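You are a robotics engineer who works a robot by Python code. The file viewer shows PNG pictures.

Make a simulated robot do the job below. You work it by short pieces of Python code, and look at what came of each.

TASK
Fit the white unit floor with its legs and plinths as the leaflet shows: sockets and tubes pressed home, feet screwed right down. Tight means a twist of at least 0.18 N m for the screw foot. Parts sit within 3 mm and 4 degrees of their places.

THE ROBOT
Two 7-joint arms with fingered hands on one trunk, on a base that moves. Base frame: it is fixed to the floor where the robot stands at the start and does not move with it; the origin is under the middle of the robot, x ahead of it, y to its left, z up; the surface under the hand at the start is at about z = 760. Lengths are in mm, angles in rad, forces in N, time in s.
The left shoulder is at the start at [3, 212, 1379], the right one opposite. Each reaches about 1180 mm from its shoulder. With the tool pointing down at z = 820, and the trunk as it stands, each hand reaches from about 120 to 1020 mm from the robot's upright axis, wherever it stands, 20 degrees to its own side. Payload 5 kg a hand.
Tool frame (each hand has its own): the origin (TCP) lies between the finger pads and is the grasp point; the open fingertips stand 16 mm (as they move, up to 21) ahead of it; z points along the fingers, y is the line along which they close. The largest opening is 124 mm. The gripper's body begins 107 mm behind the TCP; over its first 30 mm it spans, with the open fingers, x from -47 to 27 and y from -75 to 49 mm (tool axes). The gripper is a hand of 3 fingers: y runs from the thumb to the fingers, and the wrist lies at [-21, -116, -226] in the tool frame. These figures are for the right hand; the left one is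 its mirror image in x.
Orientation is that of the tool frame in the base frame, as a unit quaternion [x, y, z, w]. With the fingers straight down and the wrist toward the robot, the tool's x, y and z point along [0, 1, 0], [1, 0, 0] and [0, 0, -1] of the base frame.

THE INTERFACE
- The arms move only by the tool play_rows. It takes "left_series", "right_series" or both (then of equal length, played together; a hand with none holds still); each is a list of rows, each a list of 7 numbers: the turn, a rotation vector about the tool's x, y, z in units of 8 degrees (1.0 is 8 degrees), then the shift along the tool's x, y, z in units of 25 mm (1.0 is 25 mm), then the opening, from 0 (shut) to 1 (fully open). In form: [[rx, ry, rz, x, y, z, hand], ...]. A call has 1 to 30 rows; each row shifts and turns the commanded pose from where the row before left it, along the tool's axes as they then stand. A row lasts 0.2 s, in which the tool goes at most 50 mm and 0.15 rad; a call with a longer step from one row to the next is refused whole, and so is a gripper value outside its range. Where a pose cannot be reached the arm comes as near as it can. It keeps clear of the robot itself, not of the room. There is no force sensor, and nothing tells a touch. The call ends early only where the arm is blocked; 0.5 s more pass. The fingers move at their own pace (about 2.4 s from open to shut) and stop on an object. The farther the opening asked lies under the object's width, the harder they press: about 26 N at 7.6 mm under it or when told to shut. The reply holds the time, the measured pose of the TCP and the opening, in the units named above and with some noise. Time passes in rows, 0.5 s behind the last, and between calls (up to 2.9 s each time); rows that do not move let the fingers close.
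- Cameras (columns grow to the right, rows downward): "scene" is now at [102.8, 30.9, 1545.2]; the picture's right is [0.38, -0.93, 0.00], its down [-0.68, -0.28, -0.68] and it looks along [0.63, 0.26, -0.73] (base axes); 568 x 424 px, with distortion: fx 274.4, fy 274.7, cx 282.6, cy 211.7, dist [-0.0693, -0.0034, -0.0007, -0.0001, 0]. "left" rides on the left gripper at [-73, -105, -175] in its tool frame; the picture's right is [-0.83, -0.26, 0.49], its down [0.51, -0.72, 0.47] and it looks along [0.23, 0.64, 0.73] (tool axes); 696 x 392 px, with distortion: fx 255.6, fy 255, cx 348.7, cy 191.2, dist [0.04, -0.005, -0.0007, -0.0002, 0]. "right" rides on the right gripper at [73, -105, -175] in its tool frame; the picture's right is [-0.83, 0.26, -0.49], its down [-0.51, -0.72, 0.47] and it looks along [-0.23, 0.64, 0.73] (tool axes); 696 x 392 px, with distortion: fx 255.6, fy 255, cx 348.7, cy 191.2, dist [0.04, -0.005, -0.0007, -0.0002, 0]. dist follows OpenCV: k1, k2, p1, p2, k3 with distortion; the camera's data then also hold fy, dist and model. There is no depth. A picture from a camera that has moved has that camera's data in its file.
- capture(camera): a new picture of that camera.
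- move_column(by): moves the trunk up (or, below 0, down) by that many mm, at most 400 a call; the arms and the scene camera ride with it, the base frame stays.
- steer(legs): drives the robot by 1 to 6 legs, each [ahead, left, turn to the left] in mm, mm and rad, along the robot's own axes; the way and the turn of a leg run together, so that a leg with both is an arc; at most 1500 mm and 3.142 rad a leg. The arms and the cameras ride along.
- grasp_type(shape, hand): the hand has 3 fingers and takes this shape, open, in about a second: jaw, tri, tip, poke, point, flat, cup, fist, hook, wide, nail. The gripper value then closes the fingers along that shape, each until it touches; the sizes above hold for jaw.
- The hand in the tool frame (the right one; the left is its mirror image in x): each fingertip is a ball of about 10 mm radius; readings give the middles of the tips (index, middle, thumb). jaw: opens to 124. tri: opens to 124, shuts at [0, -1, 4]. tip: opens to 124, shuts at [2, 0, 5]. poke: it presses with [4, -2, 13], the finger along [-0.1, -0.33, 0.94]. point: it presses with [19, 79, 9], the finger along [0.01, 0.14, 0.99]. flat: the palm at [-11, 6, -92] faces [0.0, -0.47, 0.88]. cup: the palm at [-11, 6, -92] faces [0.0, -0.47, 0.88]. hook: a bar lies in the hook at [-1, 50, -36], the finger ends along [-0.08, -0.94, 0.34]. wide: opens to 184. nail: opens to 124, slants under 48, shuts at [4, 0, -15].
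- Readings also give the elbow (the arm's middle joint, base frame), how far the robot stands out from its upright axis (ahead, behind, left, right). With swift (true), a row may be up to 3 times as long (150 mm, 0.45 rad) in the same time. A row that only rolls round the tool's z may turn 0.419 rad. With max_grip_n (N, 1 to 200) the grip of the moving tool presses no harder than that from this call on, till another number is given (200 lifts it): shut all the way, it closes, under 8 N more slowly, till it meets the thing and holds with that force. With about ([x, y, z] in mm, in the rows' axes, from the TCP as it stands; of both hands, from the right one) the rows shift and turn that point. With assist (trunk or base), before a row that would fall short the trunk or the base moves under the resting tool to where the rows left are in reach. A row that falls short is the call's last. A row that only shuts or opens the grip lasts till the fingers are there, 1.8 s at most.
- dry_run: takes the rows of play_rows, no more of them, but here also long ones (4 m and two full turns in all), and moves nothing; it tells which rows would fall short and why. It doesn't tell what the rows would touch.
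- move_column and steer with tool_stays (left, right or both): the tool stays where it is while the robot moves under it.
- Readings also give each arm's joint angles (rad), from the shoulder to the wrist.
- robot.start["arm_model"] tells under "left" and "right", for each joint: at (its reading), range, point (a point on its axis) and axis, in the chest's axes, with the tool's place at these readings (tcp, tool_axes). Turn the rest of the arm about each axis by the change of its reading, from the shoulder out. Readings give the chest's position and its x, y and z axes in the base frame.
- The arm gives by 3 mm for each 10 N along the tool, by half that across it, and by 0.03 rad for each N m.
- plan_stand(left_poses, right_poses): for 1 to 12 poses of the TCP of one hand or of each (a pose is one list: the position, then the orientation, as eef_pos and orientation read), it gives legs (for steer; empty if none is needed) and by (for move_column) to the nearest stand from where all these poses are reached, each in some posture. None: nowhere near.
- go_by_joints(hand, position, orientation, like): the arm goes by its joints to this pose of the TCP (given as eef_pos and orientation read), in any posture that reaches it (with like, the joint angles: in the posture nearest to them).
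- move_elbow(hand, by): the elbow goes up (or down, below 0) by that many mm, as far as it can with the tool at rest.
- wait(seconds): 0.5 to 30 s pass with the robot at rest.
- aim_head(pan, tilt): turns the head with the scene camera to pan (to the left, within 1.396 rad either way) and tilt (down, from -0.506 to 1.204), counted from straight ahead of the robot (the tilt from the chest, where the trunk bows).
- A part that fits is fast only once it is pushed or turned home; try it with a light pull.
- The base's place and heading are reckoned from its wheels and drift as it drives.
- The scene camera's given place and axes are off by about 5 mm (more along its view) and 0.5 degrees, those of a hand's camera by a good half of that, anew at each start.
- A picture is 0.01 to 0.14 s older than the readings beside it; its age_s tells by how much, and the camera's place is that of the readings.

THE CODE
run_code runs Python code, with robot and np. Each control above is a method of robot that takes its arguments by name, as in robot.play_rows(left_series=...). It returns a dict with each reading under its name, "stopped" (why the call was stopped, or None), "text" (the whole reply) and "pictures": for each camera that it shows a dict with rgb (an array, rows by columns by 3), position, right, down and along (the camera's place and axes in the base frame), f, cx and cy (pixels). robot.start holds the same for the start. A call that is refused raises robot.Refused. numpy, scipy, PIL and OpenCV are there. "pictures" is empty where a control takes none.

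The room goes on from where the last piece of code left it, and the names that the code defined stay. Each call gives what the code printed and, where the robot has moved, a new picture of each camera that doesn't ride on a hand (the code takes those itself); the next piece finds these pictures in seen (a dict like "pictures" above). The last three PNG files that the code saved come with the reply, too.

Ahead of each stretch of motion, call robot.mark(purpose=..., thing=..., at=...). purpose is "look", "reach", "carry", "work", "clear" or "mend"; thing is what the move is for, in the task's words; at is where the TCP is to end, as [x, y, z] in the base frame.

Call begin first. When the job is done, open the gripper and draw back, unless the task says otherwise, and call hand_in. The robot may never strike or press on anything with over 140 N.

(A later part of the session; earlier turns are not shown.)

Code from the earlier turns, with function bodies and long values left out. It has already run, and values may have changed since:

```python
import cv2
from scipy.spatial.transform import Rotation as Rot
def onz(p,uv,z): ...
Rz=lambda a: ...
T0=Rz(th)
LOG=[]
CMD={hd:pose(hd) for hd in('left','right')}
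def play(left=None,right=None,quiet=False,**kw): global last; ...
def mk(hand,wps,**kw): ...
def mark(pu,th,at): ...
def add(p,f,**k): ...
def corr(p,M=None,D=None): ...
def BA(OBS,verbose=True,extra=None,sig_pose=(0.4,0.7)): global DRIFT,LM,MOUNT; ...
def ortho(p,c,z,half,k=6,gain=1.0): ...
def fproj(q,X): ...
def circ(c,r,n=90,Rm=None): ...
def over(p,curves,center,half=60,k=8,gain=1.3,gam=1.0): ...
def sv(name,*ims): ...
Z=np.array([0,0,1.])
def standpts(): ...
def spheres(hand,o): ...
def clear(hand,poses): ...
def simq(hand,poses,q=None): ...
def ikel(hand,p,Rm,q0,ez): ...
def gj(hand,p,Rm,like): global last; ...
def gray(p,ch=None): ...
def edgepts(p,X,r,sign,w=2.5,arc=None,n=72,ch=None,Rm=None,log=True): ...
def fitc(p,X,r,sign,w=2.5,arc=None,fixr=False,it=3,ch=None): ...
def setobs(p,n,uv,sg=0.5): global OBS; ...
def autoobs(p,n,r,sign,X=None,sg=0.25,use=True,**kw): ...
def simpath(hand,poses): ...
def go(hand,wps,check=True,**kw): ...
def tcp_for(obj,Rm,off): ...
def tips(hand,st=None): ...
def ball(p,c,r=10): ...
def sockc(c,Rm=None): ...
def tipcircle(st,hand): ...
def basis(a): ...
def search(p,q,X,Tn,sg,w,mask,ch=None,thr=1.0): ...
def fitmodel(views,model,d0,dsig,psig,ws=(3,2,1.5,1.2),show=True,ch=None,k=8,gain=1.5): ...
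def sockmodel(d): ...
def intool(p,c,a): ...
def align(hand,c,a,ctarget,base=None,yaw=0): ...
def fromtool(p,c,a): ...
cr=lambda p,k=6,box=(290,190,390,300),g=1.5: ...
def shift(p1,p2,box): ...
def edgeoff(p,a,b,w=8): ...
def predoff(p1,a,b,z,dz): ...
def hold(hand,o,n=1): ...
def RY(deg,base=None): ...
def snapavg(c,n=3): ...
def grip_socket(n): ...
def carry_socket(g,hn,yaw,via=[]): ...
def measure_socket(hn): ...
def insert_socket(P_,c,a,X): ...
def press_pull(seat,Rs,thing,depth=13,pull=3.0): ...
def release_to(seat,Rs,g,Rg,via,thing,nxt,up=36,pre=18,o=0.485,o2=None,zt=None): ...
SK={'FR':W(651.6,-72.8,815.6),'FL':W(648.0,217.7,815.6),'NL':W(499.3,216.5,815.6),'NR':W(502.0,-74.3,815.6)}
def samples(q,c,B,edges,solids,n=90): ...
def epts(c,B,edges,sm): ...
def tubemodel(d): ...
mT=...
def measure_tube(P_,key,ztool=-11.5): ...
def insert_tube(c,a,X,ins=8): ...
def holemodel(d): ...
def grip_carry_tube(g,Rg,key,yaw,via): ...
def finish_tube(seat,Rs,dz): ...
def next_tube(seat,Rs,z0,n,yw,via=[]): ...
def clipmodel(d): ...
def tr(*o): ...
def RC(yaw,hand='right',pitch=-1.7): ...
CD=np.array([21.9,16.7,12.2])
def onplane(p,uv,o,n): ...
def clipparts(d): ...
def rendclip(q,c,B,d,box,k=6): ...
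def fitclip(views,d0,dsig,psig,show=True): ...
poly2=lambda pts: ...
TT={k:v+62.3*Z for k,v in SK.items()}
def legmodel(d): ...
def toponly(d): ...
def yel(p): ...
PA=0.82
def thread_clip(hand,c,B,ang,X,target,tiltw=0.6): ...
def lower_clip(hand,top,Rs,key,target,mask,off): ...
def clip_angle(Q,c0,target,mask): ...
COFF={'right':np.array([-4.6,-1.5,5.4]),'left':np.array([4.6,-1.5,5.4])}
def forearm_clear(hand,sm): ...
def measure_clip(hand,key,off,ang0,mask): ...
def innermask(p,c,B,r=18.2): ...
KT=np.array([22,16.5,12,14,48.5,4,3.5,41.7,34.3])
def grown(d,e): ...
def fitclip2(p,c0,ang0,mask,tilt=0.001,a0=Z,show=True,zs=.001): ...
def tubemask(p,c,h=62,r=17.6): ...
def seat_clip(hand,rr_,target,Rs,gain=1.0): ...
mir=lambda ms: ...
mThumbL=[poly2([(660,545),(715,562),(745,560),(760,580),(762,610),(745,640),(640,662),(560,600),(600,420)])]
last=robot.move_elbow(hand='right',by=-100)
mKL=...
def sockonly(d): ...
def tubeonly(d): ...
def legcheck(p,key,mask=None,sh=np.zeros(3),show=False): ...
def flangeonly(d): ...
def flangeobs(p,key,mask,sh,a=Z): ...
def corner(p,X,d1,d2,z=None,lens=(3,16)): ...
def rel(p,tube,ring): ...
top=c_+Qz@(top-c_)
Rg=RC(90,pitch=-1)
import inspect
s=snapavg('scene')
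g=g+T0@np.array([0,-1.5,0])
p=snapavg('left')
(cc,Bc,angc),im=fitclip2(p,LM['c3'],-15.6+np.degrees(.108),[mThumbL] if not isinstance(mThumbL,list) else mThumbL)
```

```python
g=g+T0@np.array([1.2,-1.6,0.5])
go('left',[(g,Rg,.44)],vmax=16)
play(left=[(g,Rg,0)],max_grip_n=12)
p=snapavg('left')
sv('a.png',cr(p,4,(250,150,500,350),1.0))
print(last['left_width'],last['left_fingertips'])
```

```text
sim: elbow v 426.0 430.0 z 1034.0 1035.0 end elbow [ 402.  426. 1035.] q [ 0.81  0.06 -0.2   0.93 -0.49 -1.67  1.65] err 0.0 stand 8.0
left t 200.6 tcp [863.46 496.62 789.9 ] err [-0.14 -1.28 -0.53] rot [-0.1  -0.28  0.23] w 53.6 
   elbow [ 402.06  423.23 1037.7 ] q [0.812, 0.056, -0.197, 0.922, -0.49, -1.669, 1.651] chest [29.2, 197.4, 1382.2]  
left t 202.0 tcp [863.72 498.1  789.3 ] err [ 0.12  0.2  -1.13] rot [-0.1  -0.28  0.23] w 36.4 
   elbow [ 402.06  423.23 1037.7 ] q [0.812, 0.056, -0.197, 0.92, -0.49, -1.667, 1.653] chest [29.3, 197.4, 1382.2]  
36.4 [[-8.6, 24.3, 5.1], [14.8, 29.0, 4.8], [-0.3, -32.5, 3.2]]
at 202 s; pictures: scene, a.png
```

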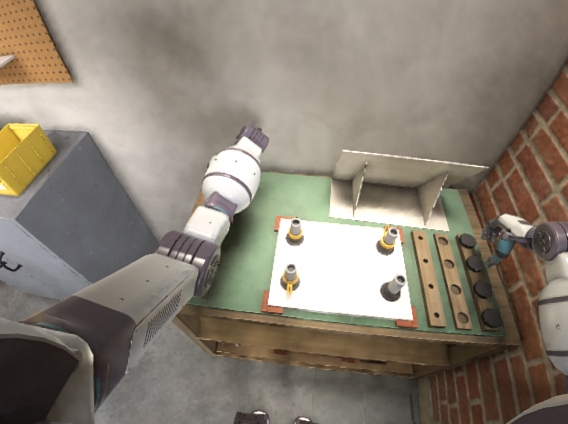

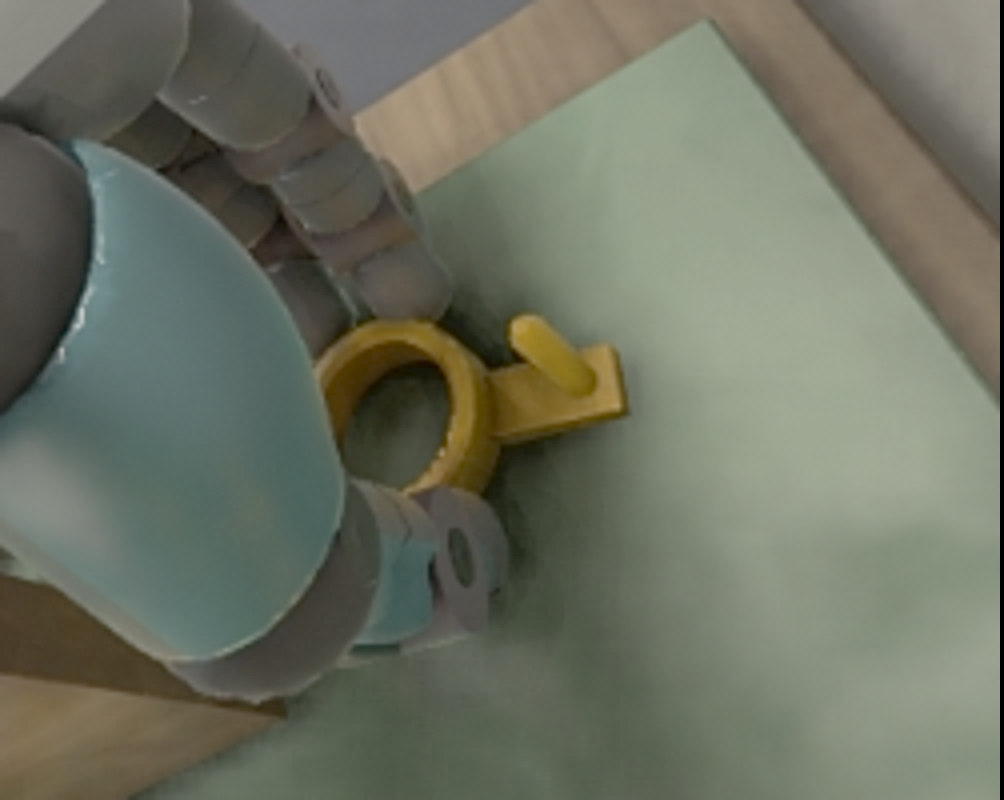

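```python
(cc,Bc,angc),im=fitclip2(p,fromtool(p,np.array([4.5,-1.3,5.3]),Z)[0],-14.5+np.degrees(.108),mKL if isinstance(mKL,list) else [mKL])
ct,_=intool(p,cc,Z);print(ct)
cv=[]
for o in[(-36,30),(-36,-42)]:
    c_=fromtool(p,np.array([o[0],o[1],27.]),Z)[0];cv.append(np.vstack([circ(c_,16,60),circ(c_-62*Z,22,60)]))
sv('a.png',over(p,cv,cc,90,5,1.3,.7),im)
Rm=RC(-74.7,pitch=-1)
pm=tcp_for(TT['NR'],Rm,[-36,30,27])
up=g+130*Z
pa=mk('left',[(g+100*Z,Rg,0),(g+135*Z+T0@np.array([-10,-20,0]),Rg,0),(pm+28*Z+T0@np.array([25,40,0]),RC(-65,pitch=-1),0),(pm,Rm,0)],vmax=40,blend=20)
print(len(pa),pm@T0);sm=simpath('left',pa)
```

```text
view 113 c [857.54 496.95 784.06] tilt [0. 0.] ang -14.9 grow 0.60 pin [897.83 486.22]
[ 4.38 -1.15  5.3 ]
26 [528.68 -35.41 904.37]
sim: elbow v 428.0 500.0 z 953.0 1041.0 end elbow [320. 451. 974.] q [ 0.63  0.16 -0.96  1.87  0.67 -1.34 -0.17] err 0.0 stand 8.0
at 202 s; pictures: a.png
```

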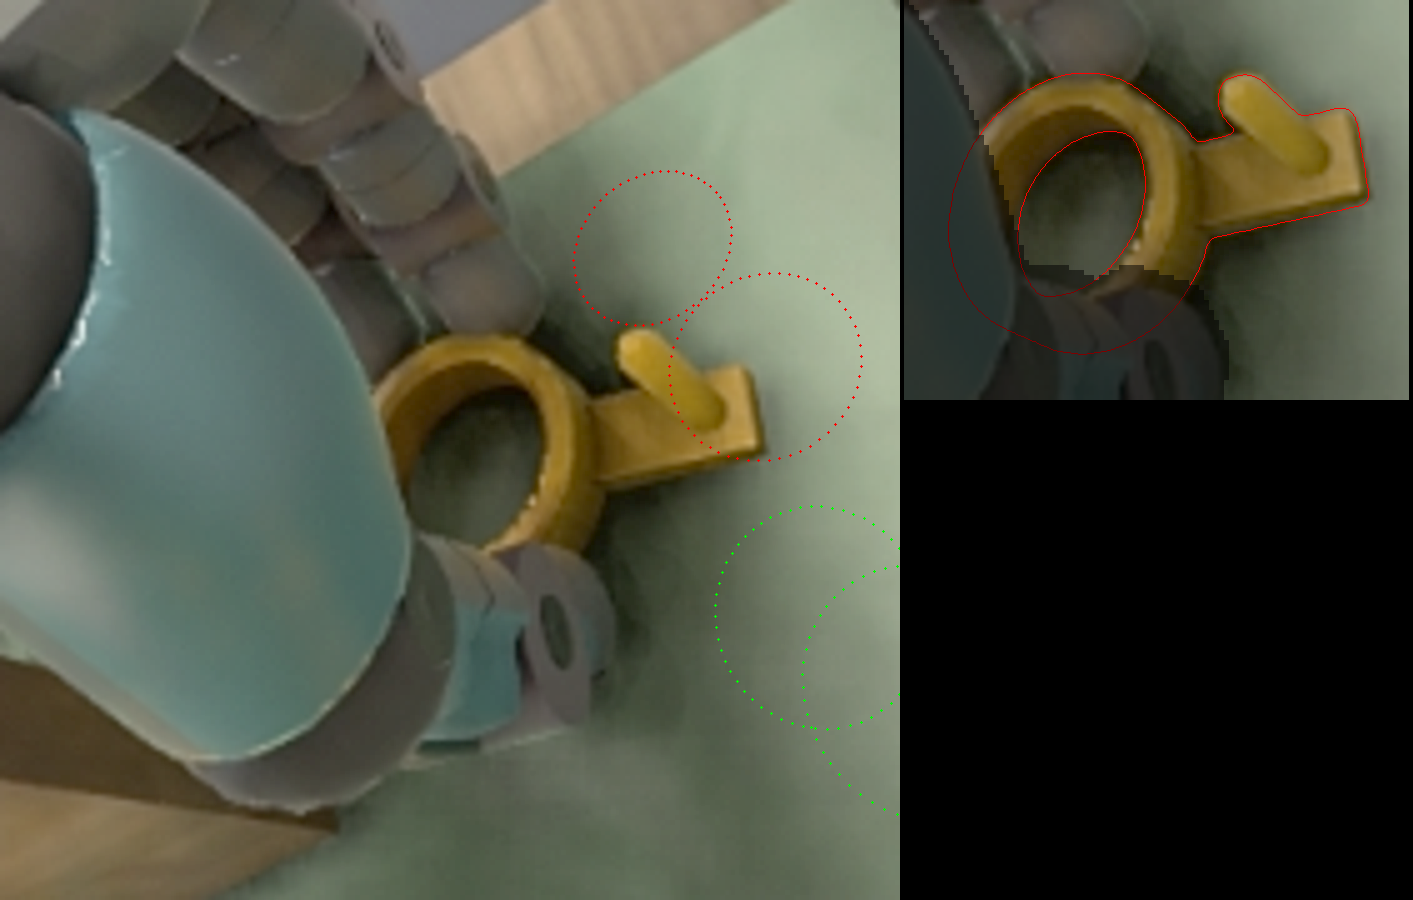

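```python
print(sm[sm[:,2].argmin(),:3])
pm=tcp_for(TT['NR'],Rm,[-36,34,27])
mark("carry","clip",tcp_for(SK['NR']+12*Z,Rm,COFF['left']))
go('left',[(g+100*Z,Rg,0),(g+135*Z+T0@np.array([-10,-20,0]),Rg,0),(pm+28*Z+T0@np.array([25,40,0]),RC(-65,pitch=-1),0),(pm,Rm,0)],vmax=40,blend=20)
p=snapavg('left')
sv('a.png',cr(p,4,(250,150,500,350),1.0))
```

```text
[270.97 489.75 952.79]
sim: elbow v 428.0 502.0 z 953.0 1041.0 end elbow [319. 455. 973.] q [ 0.62  0.16 -0.96  1.88  0.67 -1.34 -0.17] err 0.0 stand 8.0
left t 207.7 tcp [529.35 -30.94 904.  ] err [ 1.72  0.62 -0.3 ] rot [ 0.2  -0.26  0.19] w 32.6 
   elbow [330.67 465.17 984.6 ] q [0.667, 0.187, -1.004, 1.878, 0.688, -1.318, -0.131] chest [30.1, 197.5, 1381.8]
at 208 s; pictures: scene, a.png
```

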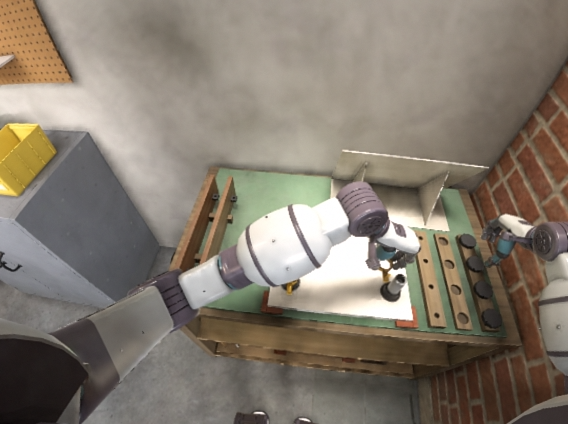

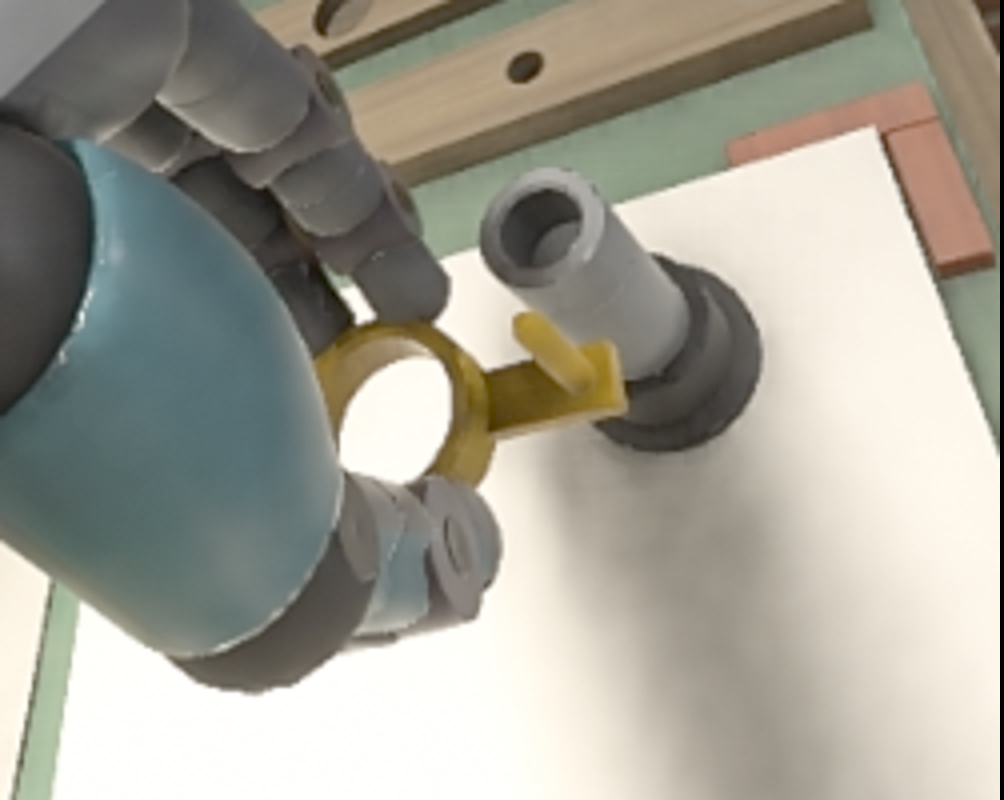

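```python
print(last['left_fingertips'], type(mKL), len(mKL))
mk_=mKL if isinstance(mKL,list) else [mKL]
c0=fromtool(p,ct,Z)[0]
(cc,Bc,angc),im=fitclip2(p,c0,-179.2+np.degrees(.108),mk_)
print(intool(p,cc,Bc[:,2]))
(cc2,Bc2,angc2),im2=fitclip2(p,c0,-179.2+np.degrees(.108),mk_,tilt=2,zs=1)
print(intool(p,cc2,Bc2[:,2]))
clipmask=cv2.convexHull(fproj(corr(p),cc+np.vstack(clipparts(KT))@Bc.T).astype(np.float32))[:,0]
d,rl,iml=fitmodel([(p,TT['NR'],[clipmask])],legmodel,[62.3],np.array([.001]),np.array([4,4,.01,.3,.3]),k=6,gain=1)
d,rl2,iml2=fitmodel([(p,TT['NR'],[clipmask])],legmodel,[62.3],np.array([.001]),np.array([4,4,2,1.5,1.5]),k=6,gain=1)
sv('a.png',im,im2);sv('b.png',*iml,*iml2)
```

```text
[[-8.1, 23.9, 5.7], [16.2, 28.1, 3.7], [-0.3, -30.1, 4.1]] <class 'list'> 1
view 114 c [534.68 -30.98 898.62] tilt [0. 0.] ang -179.2 grow -0.60 pin [492.98 -31.54]
(array([3.77, 0.02, 5.32]), array([ 0.01,  0.01, -1.  ]))
view 114 c [531.02 -26.36 907.27] tilt [-1.    1.43] ang -178.0 grow -0.60 pin [489.35 -27.83]
(array([ 1.54, -5.28, -3.42]), array([-0.  , -0.01, -1.  ]))
view 114 c [502.8  -75.76 877.9 ] d [ 0.8  -1.46  0.    0.06 -0.09] +- [0.06 0.07 0.01 0.07 0.07] n [46, 40, 27, 29, 37, 35, 10, 45] med 0.11
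view 114 c [502.64 -75.49 878.36] d [ 0.64 -1.19  0.46 -0.   -0.02] +- [0.17 0.27 0.44 0.1  0.1 ] n [46, 40, 27, 29, 37, 35, 10, 45] med 0.11
at 208 s; pictures: a.png, b.png
```

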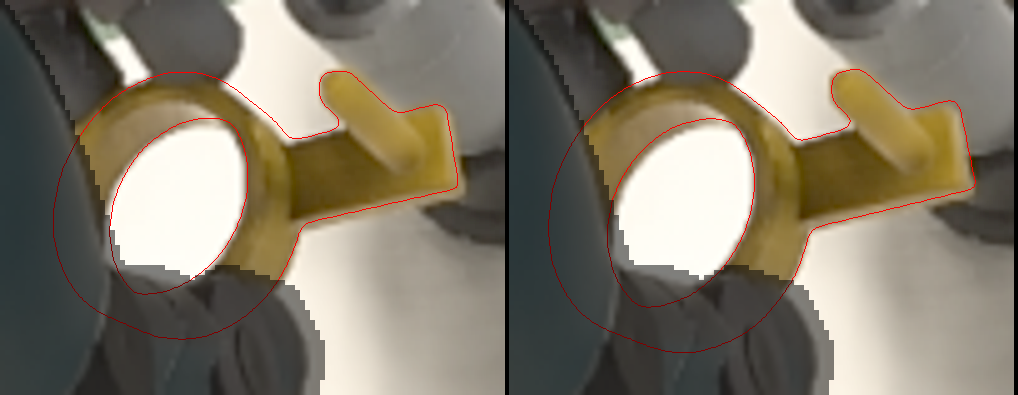

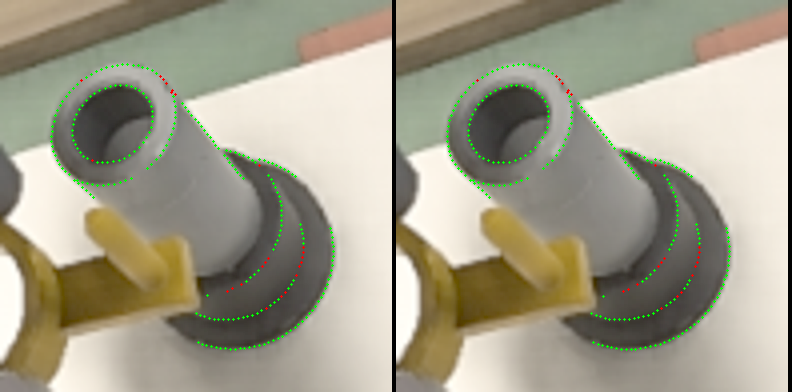

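```python
p0=LOG[113]
bx=(320,215,420,285)
a_=cr(p0,7,bx,1.0);b_=cr(p,7,bx,1.0)
print(CD)
for pp in (p0,p):
    c0=fromtool(pp,ct,Z)[0]
    d,r_,im_=fitmodel([(pp,c0,mk_)],clipmodel,CD,np.array([.001]*3),np.array([2,2,.01,.01,.01]),k=7,gain=1)
    print(intool(pp,*r_[0]))
    d,r2_,im2_=fitmodel([(pp,c0,mk_)],clipmodel,CD,np.array([.001]*3),np.array([2,2,1,2,2]),k=7,gain=1)
    print(intool(pp,*r2_[0]))
sv('a.png',a_,b_);sv('b.png',*im_,*im2_)
```

```text
[21.9 16.7 12.2]
view 113 c [857.44 496.56 784.06] d [-0.09 -0.39  0.    0.   -0.  ] +- [0.06 0.06 0.01 0.01 0.01] n [41, 26, 19, 18, 20] med 0.19
(array([ 4.48, -1.53,  5.3 ]), array([-0.  ,  0.01, -1.  ]))
view 113 c [857.71 495.9  784.99] d [ 0.17 -1.05  0.94  0.16 -0.6 ] +- [0.25 0.44 0.72 0.41 0.37] n [41, 26, 19, 18, 22] med 0.19
(array([ 4.21, -2.18,  4.35]), array([-0.01,  0.  , -1.  ]))
view 114 c [535.3  -30.27 898.62] d [ 0.34 -0.57  0.   -0.    0.  ] +- [0.07 0.07 0.01 0.01 0.01] n [41, 22, 17, 17, 22] med 0.38
(array([ 4.55, -0.5 ,  5.31]), array([ 0.01,  0.01, -1.  ]))
view 114 c [535.24 -30.06 898.87] d [ 0.28 -0.37  0.25 -2.72  0.32] +- [0.34 0.34 0.69 0.38 0.43] n [41, 23, 16, 14, 22] med 0.18
(array([ 4.56, -0.71,  5.06]), array([-0.04, -0.  , -1.  ]))
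at 208 s; pictures: a.png, b.png
```

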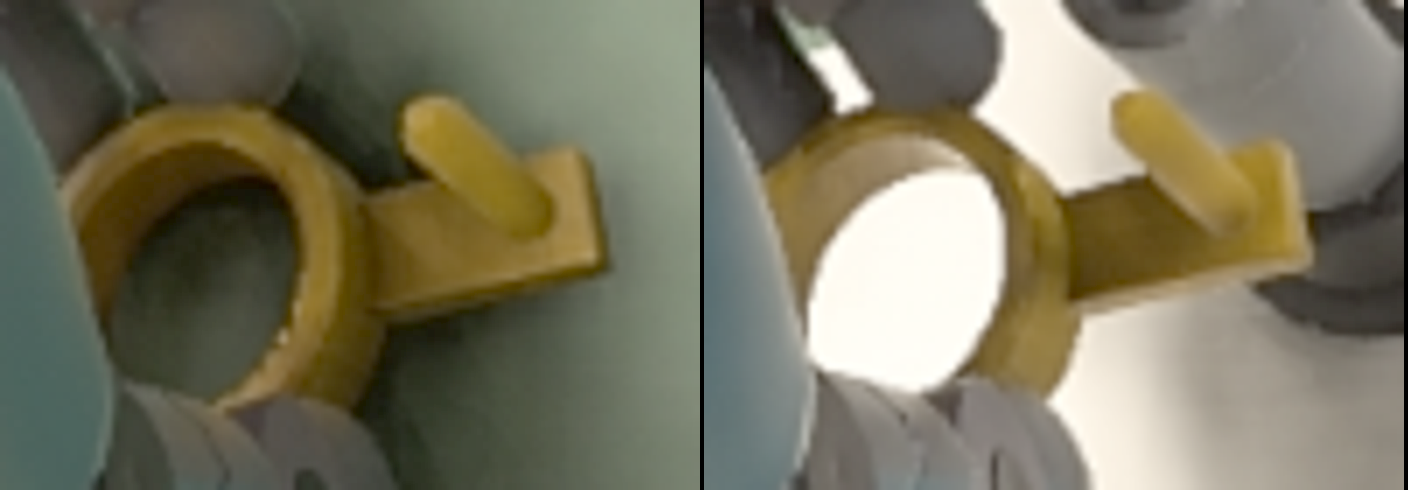

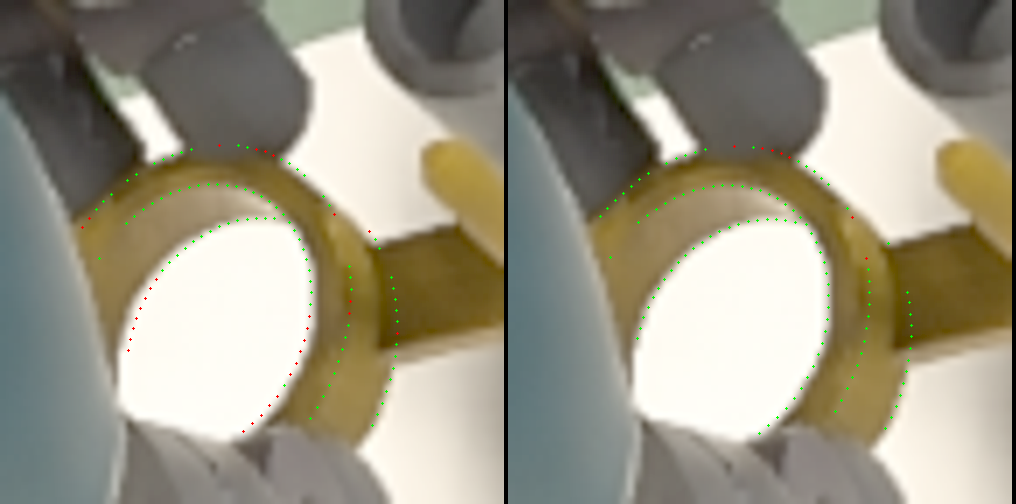

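```python
c_=fromtool(p,np.array([4.5,-0.8,5.3]),Z)[0];X=rl[0][0]
top,Rs=thread_clip('left',c_,basis(Z),-179.3,X,180+PA)
p=snapavg('left')
sv('a.png',cr(p,6,(300,195,450,315),1.0));print(top@T0,last['left_fingertips'])
```

```text
code32:4: RuntimeWarning: invalid value encountered in divide
  p,Rm=base or CMD[hand];rv=np.cross(a,Z);Q=Rz(yaw)@Rot.from_rotvec(rv/np.linalg.norm(rv)*np.arcsin(np.linalg.norm(rv))).as_matrix()
numpy/linalg/_linalg.py:2431: RuntimeWarning: invalid value encountered in det
  r = _umath_linalg.det(a, signature=signature)
Traceback (most recent call last):
  File "code106", line 2, in <module>
    top,Rs=thread_clip('left',c_,basis(Z),-179.3,X,180+PA)
           ~~~~~~~~~~~^^^^^^^^^^^^^^^^^^^^^^^^^^^^^^^^^^^^
  File "code70", line 6, in thread_clip
    pa=mk(hand,[(top+4*Z,Rs,0)],vmax=20);pa+=path(pa[-1][:2],[(top-10*Z,Rs,0)],0,vmax=3.5,ease=False)
  File "code12", line 60, in mk
    def mk(hand,wps,**kw): return path(CMD[hand],wps,OPEN[hand],**kw)
                                  ~~~~^^^^^^^^^^^^^^^^^^^^^^^^^^^^^^^
  File "code12", line 15, in path
    rv=Rot.from_matrix(Rs[i-1].T@Rs[i]).as_rotvec()
       ~~~~~~~~~~~~~~~^^^^^^^^^^^^^^^^^
numpy.linalg.LinAlgError: SVD did not converge
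at 208 s; pictures: none, as the robot has not moved
```

```python
def align(hand,c,a,ctarget,base=None,yaw=0):
    p,Rm=base or CMD[hand];rv=np.cross(a,Z);n=np.linalg.norm(rv)
    Q=Rz(yaw)@(Rot.from_rotvec(rv/n*np.arcsin(n)).as_matrix() if n>1e-9 else np.eye(3))
    return ctarget+Q@(p-c),Q@Rm
top,Rs=thread_clip('left',c_,basis(Z),-179.3,X,180+PA)
p=snapavg('left')
sv('a.png',cr(p,6,(300,195,450,315),1.0));print(top@T0,last['left_fingertips'])
```

```text
left t 209.8 tcp [496.31 -76.84 884.8 ] err [ 1.04  0.49 -0.98] rot [ 0.09 -0.26  0.18] w 34.0 
   elbow [320.44 433.89 969.2 ] q [0.634, 0.119, -1.066, 1.848, 0.595, -1.299, -0.08] chest [30.1, 197.6, 1381.7]  
[495.27 -77.34 895.78] [[-8.2, 24.0, 4.6], [16.2, 28.1, 3.7], [-0.3, -30.1, 4.1]]
at 210 s; pictures: scene, a.png
```

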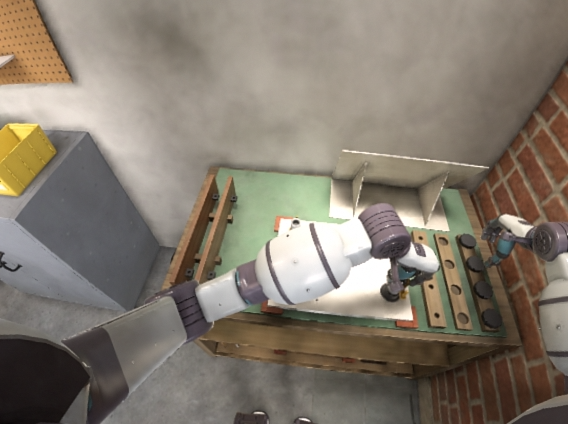

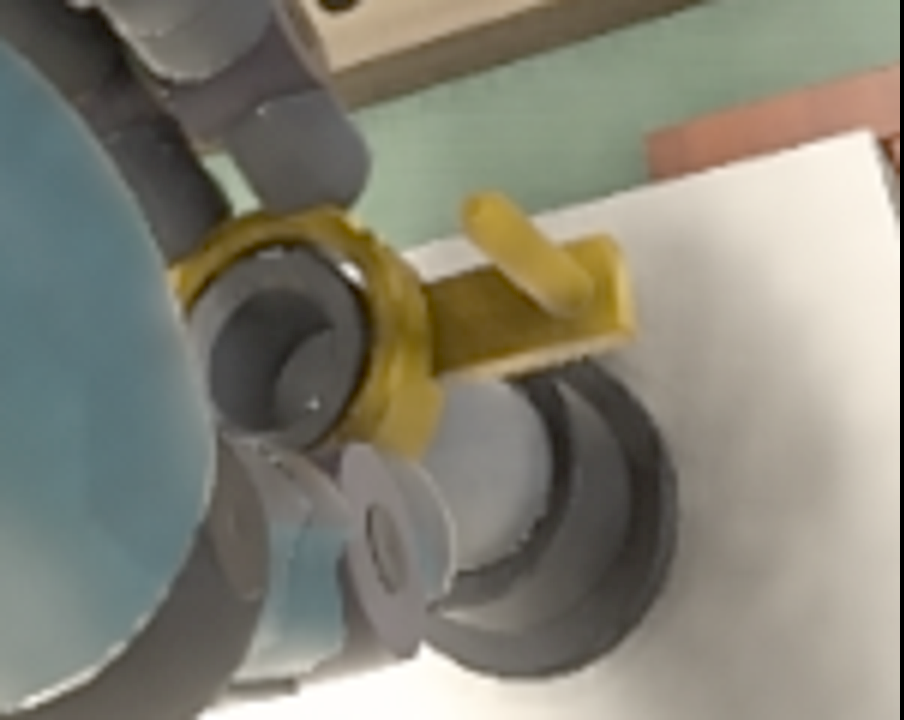

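```python
go('left',[(top-60.5*Z,Rs,0)],vmax=16)
p=snapavg('left')
c0=fromtool(p,np.array([4.5,-0.8,5.3]),Z)[0]
rr,im=fitclip2(p,c0,-179.2+np.degrees(.108),mk_+[tubemask(p,c0-10*Z),innermask(p,c0,basis(Z))])
print(intool(p,rr[0],Z))
sv('a.png',cr(p,6,(300,195,450,315),1.0),im)
```

```text
sim: elbow v 432.0 437.0 z 961.0 969.0 end elbow [304. 437. 961.] q [ 0.59  0.13 -1.09  1.78  0.58 -1.21 -0.12] err 0.0 stand 239.0
left t 211.2 tcp [497.57 -76.38 833.9 ] err [ 2.3   0.96 -1.38] rot [ 0.09 -0.26  0.18] w 34.1 
   elbow [304.61 435.4  960.  ] q [0.595, 0.131, -1.087, 1.778, 0.576, -1.206, -0.122] chest [29.9, 197.5, 1381.8]  
view 116 c [502.87 -74.47 828.71] tilt [0. 0.] ang -175.6 grow 0.02 pin [461.3  -77.66]
(array([ 4.7 , -1.77,  5.29]), array([ 0.  ,  0.01, -1.  ]))
at 211 s; pictures: scene, a.png
```

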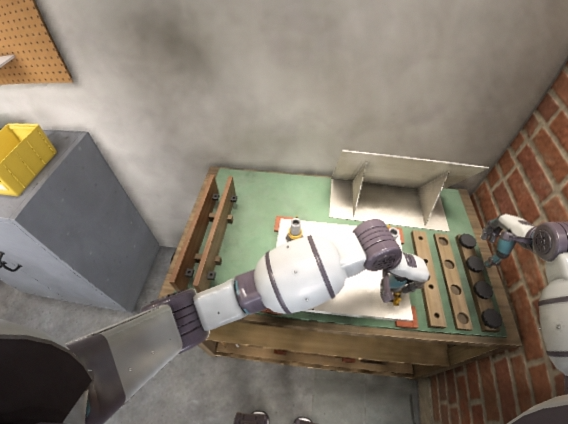

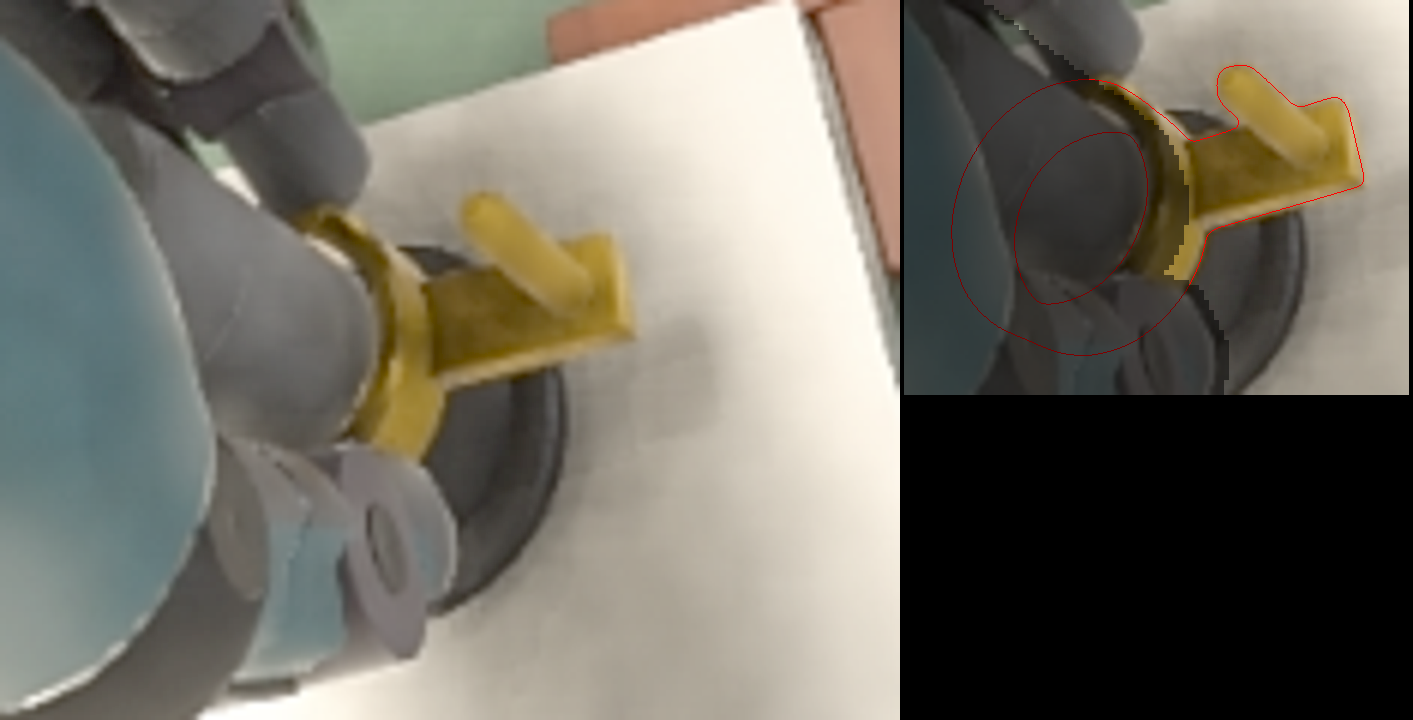

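```python
def edgeline(p,a,b,z,w=3,n=40,ch=None):
    """sub-pixel straight edge between px a and b; returns points on plane z (table frame)"""
    from scipy.ndimage import map_coordinates,gaussian_filter
    I=p['rgb'].astype(float);I=I.mean(2) if ch is None else I@np.array(ch,float)
    a=np.array(a,float);b=np.array(b,float);t=(b-a)/np.linalg.norm(b-a);nn=np.array([-t[1],t[0]]);s=np.arange(-w,w+.01,.1);out=[]
    for f in np.linspace(0,1,n):
        c=a+(b-a)*f
        pr=np.mean([map_coordinates(I,((c+t*o)[None]+s[:,None]*nn).T[::-1],order=3) for o in(-.7,0,.7)],0)
        gr=np.abs(np.gradient(gaussian_filter(pr,3)));out.append(c+nn*s[gr.argmax()])
    q=corr(p);P=np.array([onz(q,u,z) for u in out]).reshape(-1,3)@T0
    m=np.ones(len(P),bool)
    for it in range(3):
        c=P[m].mean(0);d=np.linalg.svd(P[m]-c)[2][0];r=np.cross(P-c,d)[:,2];m=np.abs(r)<max(.15,2*r[m].std())
    if d@(P[-1]-P[0])<0:d=-d
    return c,d,r[m].std()
f6=lambda x,y:(300+(x+.5)/6-.5,195+(y+.5)/6-.5)
for nm,a,b,z,ch in[('panel short',f6(385,118),f6(780,3),789.3,None),('panel long',f6(805,30),f6(895,370),789.3,None),('tab top',f6(445,283),f6(485,269),820.6,[1,1,-2]),('tab low',f6(455,386),f6(620,340),816.6,[1,1,-2])]:
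    c,d,s_=edgeline(p,a,b,z,ch=ch,w=2);print(nm,c,np.degrees(np.arctan2(d[1],d[0])).round(2),s_.round(2))
print(KT)
sv('a.png',cr(p,2,(0,0,696,392),1.0))
```

```text
panel short [ 464.83 -131.11  789.3 ] -179.32 0.08
panel long [428.45 -96.59 789.3 ] 90.72 0.08
tab top [476.38 -84.04 820.6 ] 178.07 0.09
tab low [468.28 -70.06 816.6 ] -176.72 0.09
[22.  16.5 12.  14.  48.5  4.   3.5 41.7 34.3]
at 211 s; pictures: a.png
```

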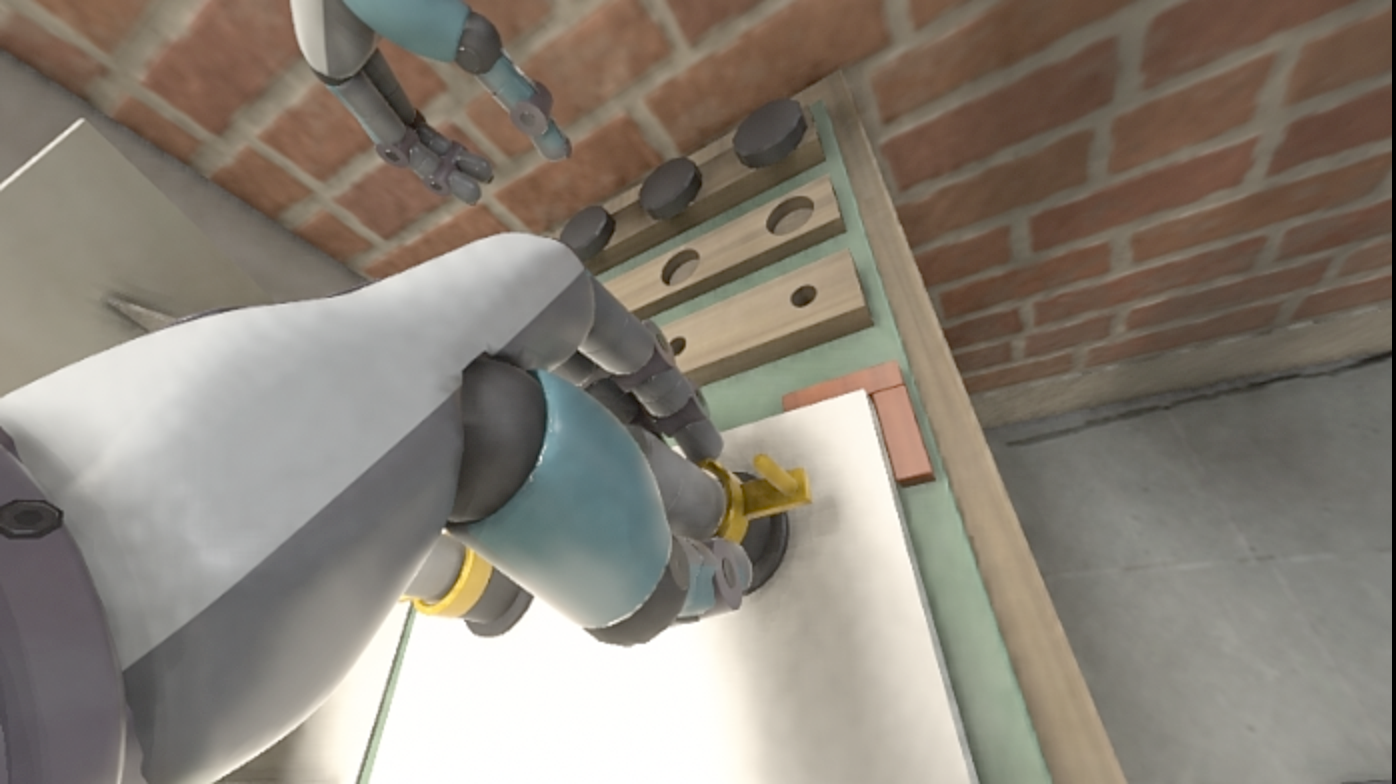

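```python
pf,Rf=seat_clip('left',(rr[0],rr[1],-176.9),180+PA,Rs)
p=snapavg('left');pA=p
go('left',[(pf+95*Z,Rf,.46)],vmax=30)
p=snapavg('left')
sv('a.png',cr(pA,5,(300,195,450,315),1.0),cr(p,5,(330,210,480,330),1.0))
```

```text
left t 213.6 tcp [497.03 -76.72 832.2 ] err [ 1.87  0.31 -0.88] rot [0.05 0.29 0.12] w 56.5 
   elbow [309.5  435.98 962.8 ] q [0.609, 0.133, -1.093, 1.761, 0.623, -1.199, -0.168] chest [30.0, 197.5, 1381.7]  
sim: elbow v 427.0 438.0 z 966.0 984.0 end elbow [341. 427. 984.] q [ 0.68  0.11 -1.05  1.89  0.66 -1.37 -0.08] err 0.0 stand 235.0
left t 214.9 tcp [495.82 -77.6  928.5 ] err [ 0.67 -0.56  0.42] rot [-0.04 -0.06  0.01] w 56.7 
   elbow [342.43 427.08 986.4 ] q [0.684, 0.108, -1.051, 1.89, 0.661, -1.365, -0.082] chest [30.0, 197.5, 1381.7]
at 215 s; pictures: scene, a.png
```

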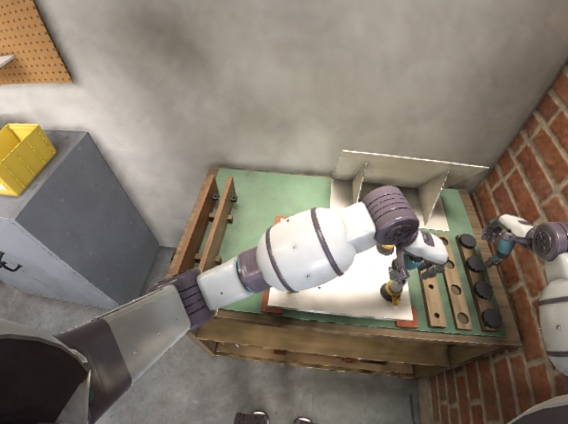

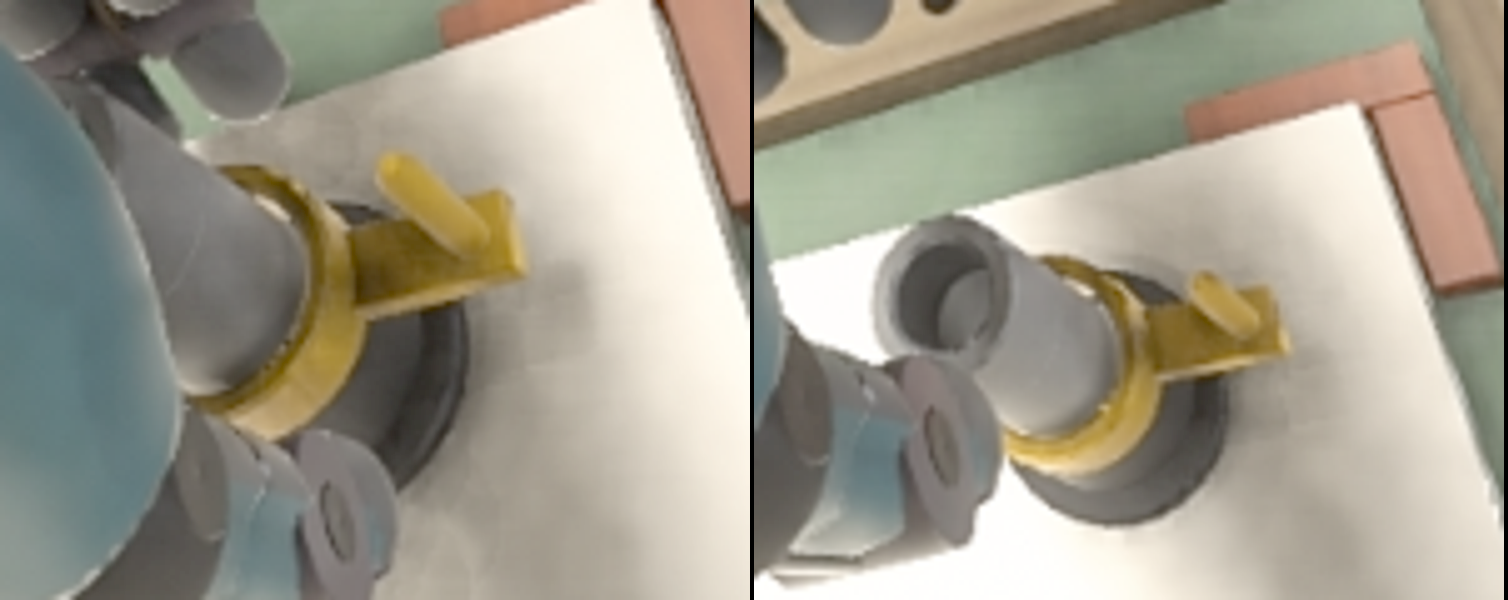

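```python
c0=SK['NR']+12*Z
r1,im1=fitclip2(pA,c0,-179.2+np.degrees(.108),[tubemask(pA,c0-10*Z),innermask(pA,c0,basis(Z)),mThumbL])
r2,im2=fitclip2(p,c0,-179.2+np.degrees(.108),[tubemask(p,c0-10*Z),innermask(p,c0,basis(Z)),mThumbL])
f5=lambda x,y:(300+(x+.5)/5-.5,195+(y+.5)/5-.5)
for nm,a,b,z,ch in[('panel short',f5(300,104),f5(585,3),789.3,None),('tab low',f5(380,315),f5(515,277),815.6,[1,1,-2])]:
    c,d,s_=edgeline(pA,a,b,z,ch=ch,w=2);print(nm,c,np.degrees(np.arctan2(d[1],d[0])).round(2),s_.round(2))
sv('a.png',im1,im2)
pr=snapavg('right');sv('b.png',cr(pr,2,(0,0,696,392),1.3))
sv('c.png',cr(LOG[116],6,(270,30,430,140),1.0))
```

```text
view 117 c [502.47 -74.91 827.6 ] tilt [0. 0.] ang -178.1 grow 0.11 pin [460.79 -76.27]
view 118 c [502.92 -76.59 827.6 ] tilt [0. 0.] ang -179.8 grow -0.29 pin [461.22 -76.7 ]
panel short [ 468.78 -130.48  789.3 ] -179.23 0.09
tab low [467.19 -68.8  815.6 ] -178.67 0.14
at 215 s; pictures: a.png, b.png, c.png
```

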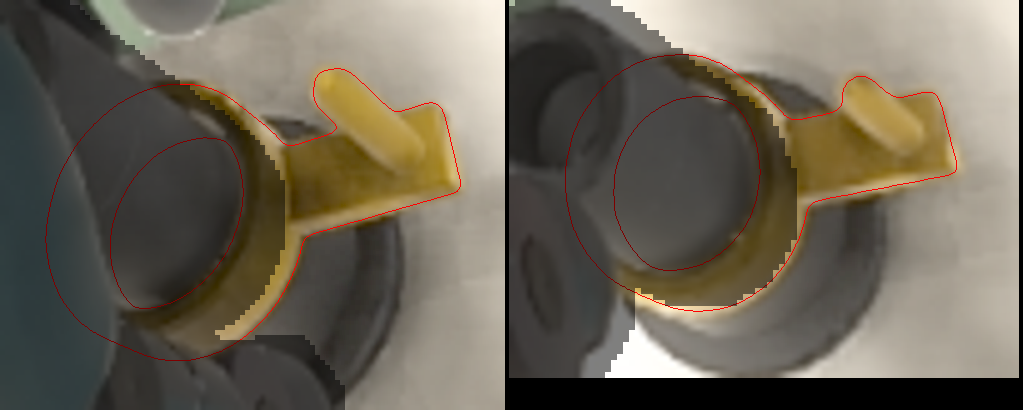

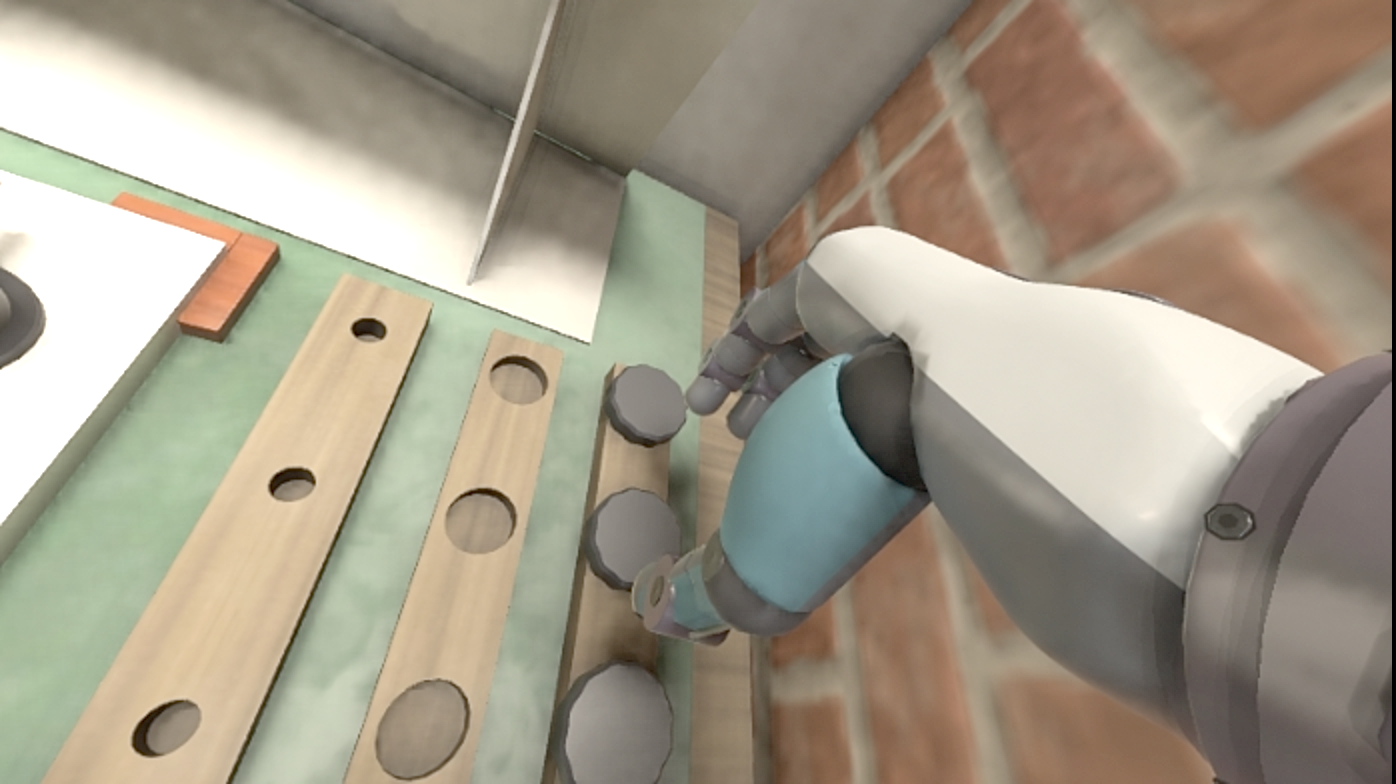

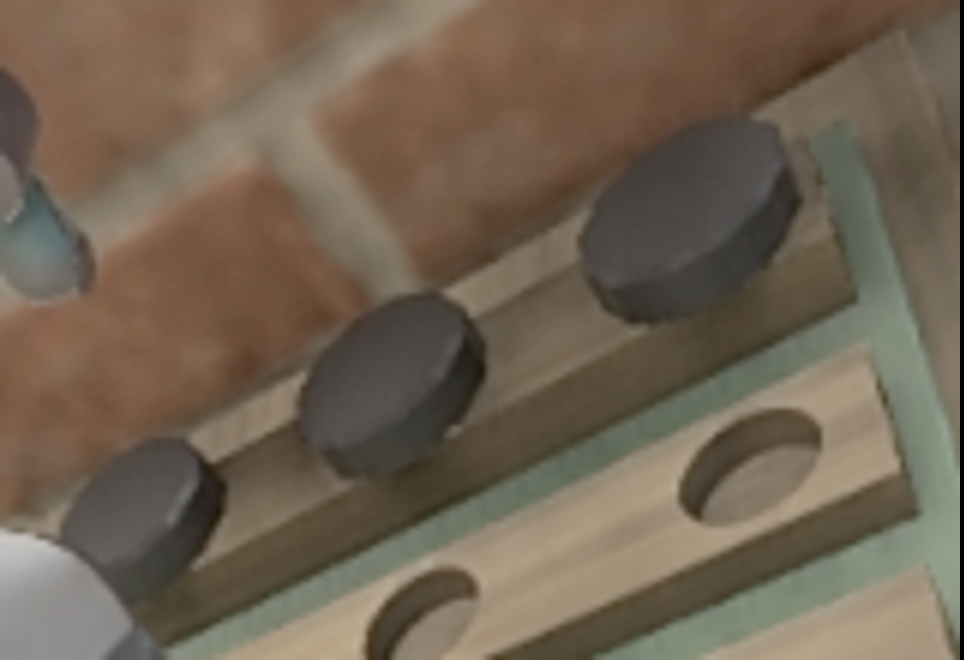

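```python
def footmodel(d):
    r,hh=d
    return [(r,0,'back',0),(r,0,'near',0),(r,-hh,'near',0)],[(r,-5,-hh,0,0.8)]
pL=LOG[116]
d,rf,ims=fitmodel([(pL,LM['f3'],None),(pL,LM['f2'],None),(pr,LM['f0'],None),(pr,LM['f1'],[mT] if not isinstance(mT,list) else mT)],footmodel,[25,12],np.array([2,2]),np.array([3,3,1,.3,.3]),k=6,gain=2)
sv('a.png',*ims[:2]);sv('b.png',*ims[2:])
sv('c.png',cr(pr,6,(260,165,370,310),1.3),cr(LOG[118],6,(270,100,430,230),1.0))
```

```text
dims [26.55 11.94] [0.07 0.11]
view 116 c [ 450.59 -355.31  805.86] d [-0.15 -0.11  1.26  0.07  0.75] +- [0.18 1.06 0.6  0.21 0.19] n [64, 51, 50] med 0.11
view 116 c [ 536.56 -355.9   804.95] d [ 0.53 -1.73  0.35 -0.37  0.57] +- [0.44 1.11 0.63 0.21 0.2 ] n [64, 52, 50] med 0.12
view 119 c [ 706.31 -352.51  804.65] d [ 0.19 -0.98  0.05 -0.19 -0.11] +- [0.45 0.29 0.7  0.25 0.26] n [67, 42, 46] med 0.21
view 119 c [ 621.28 -353.6   803.76] d [ 0.08 -0.9  -0.85 -0.03 -0.02] +- [0.24 0.28 0.73 0.27 0.28] n [38, 37, 35] med 0.26
at 215 s; pictures: a.png, b.png, c.png
```

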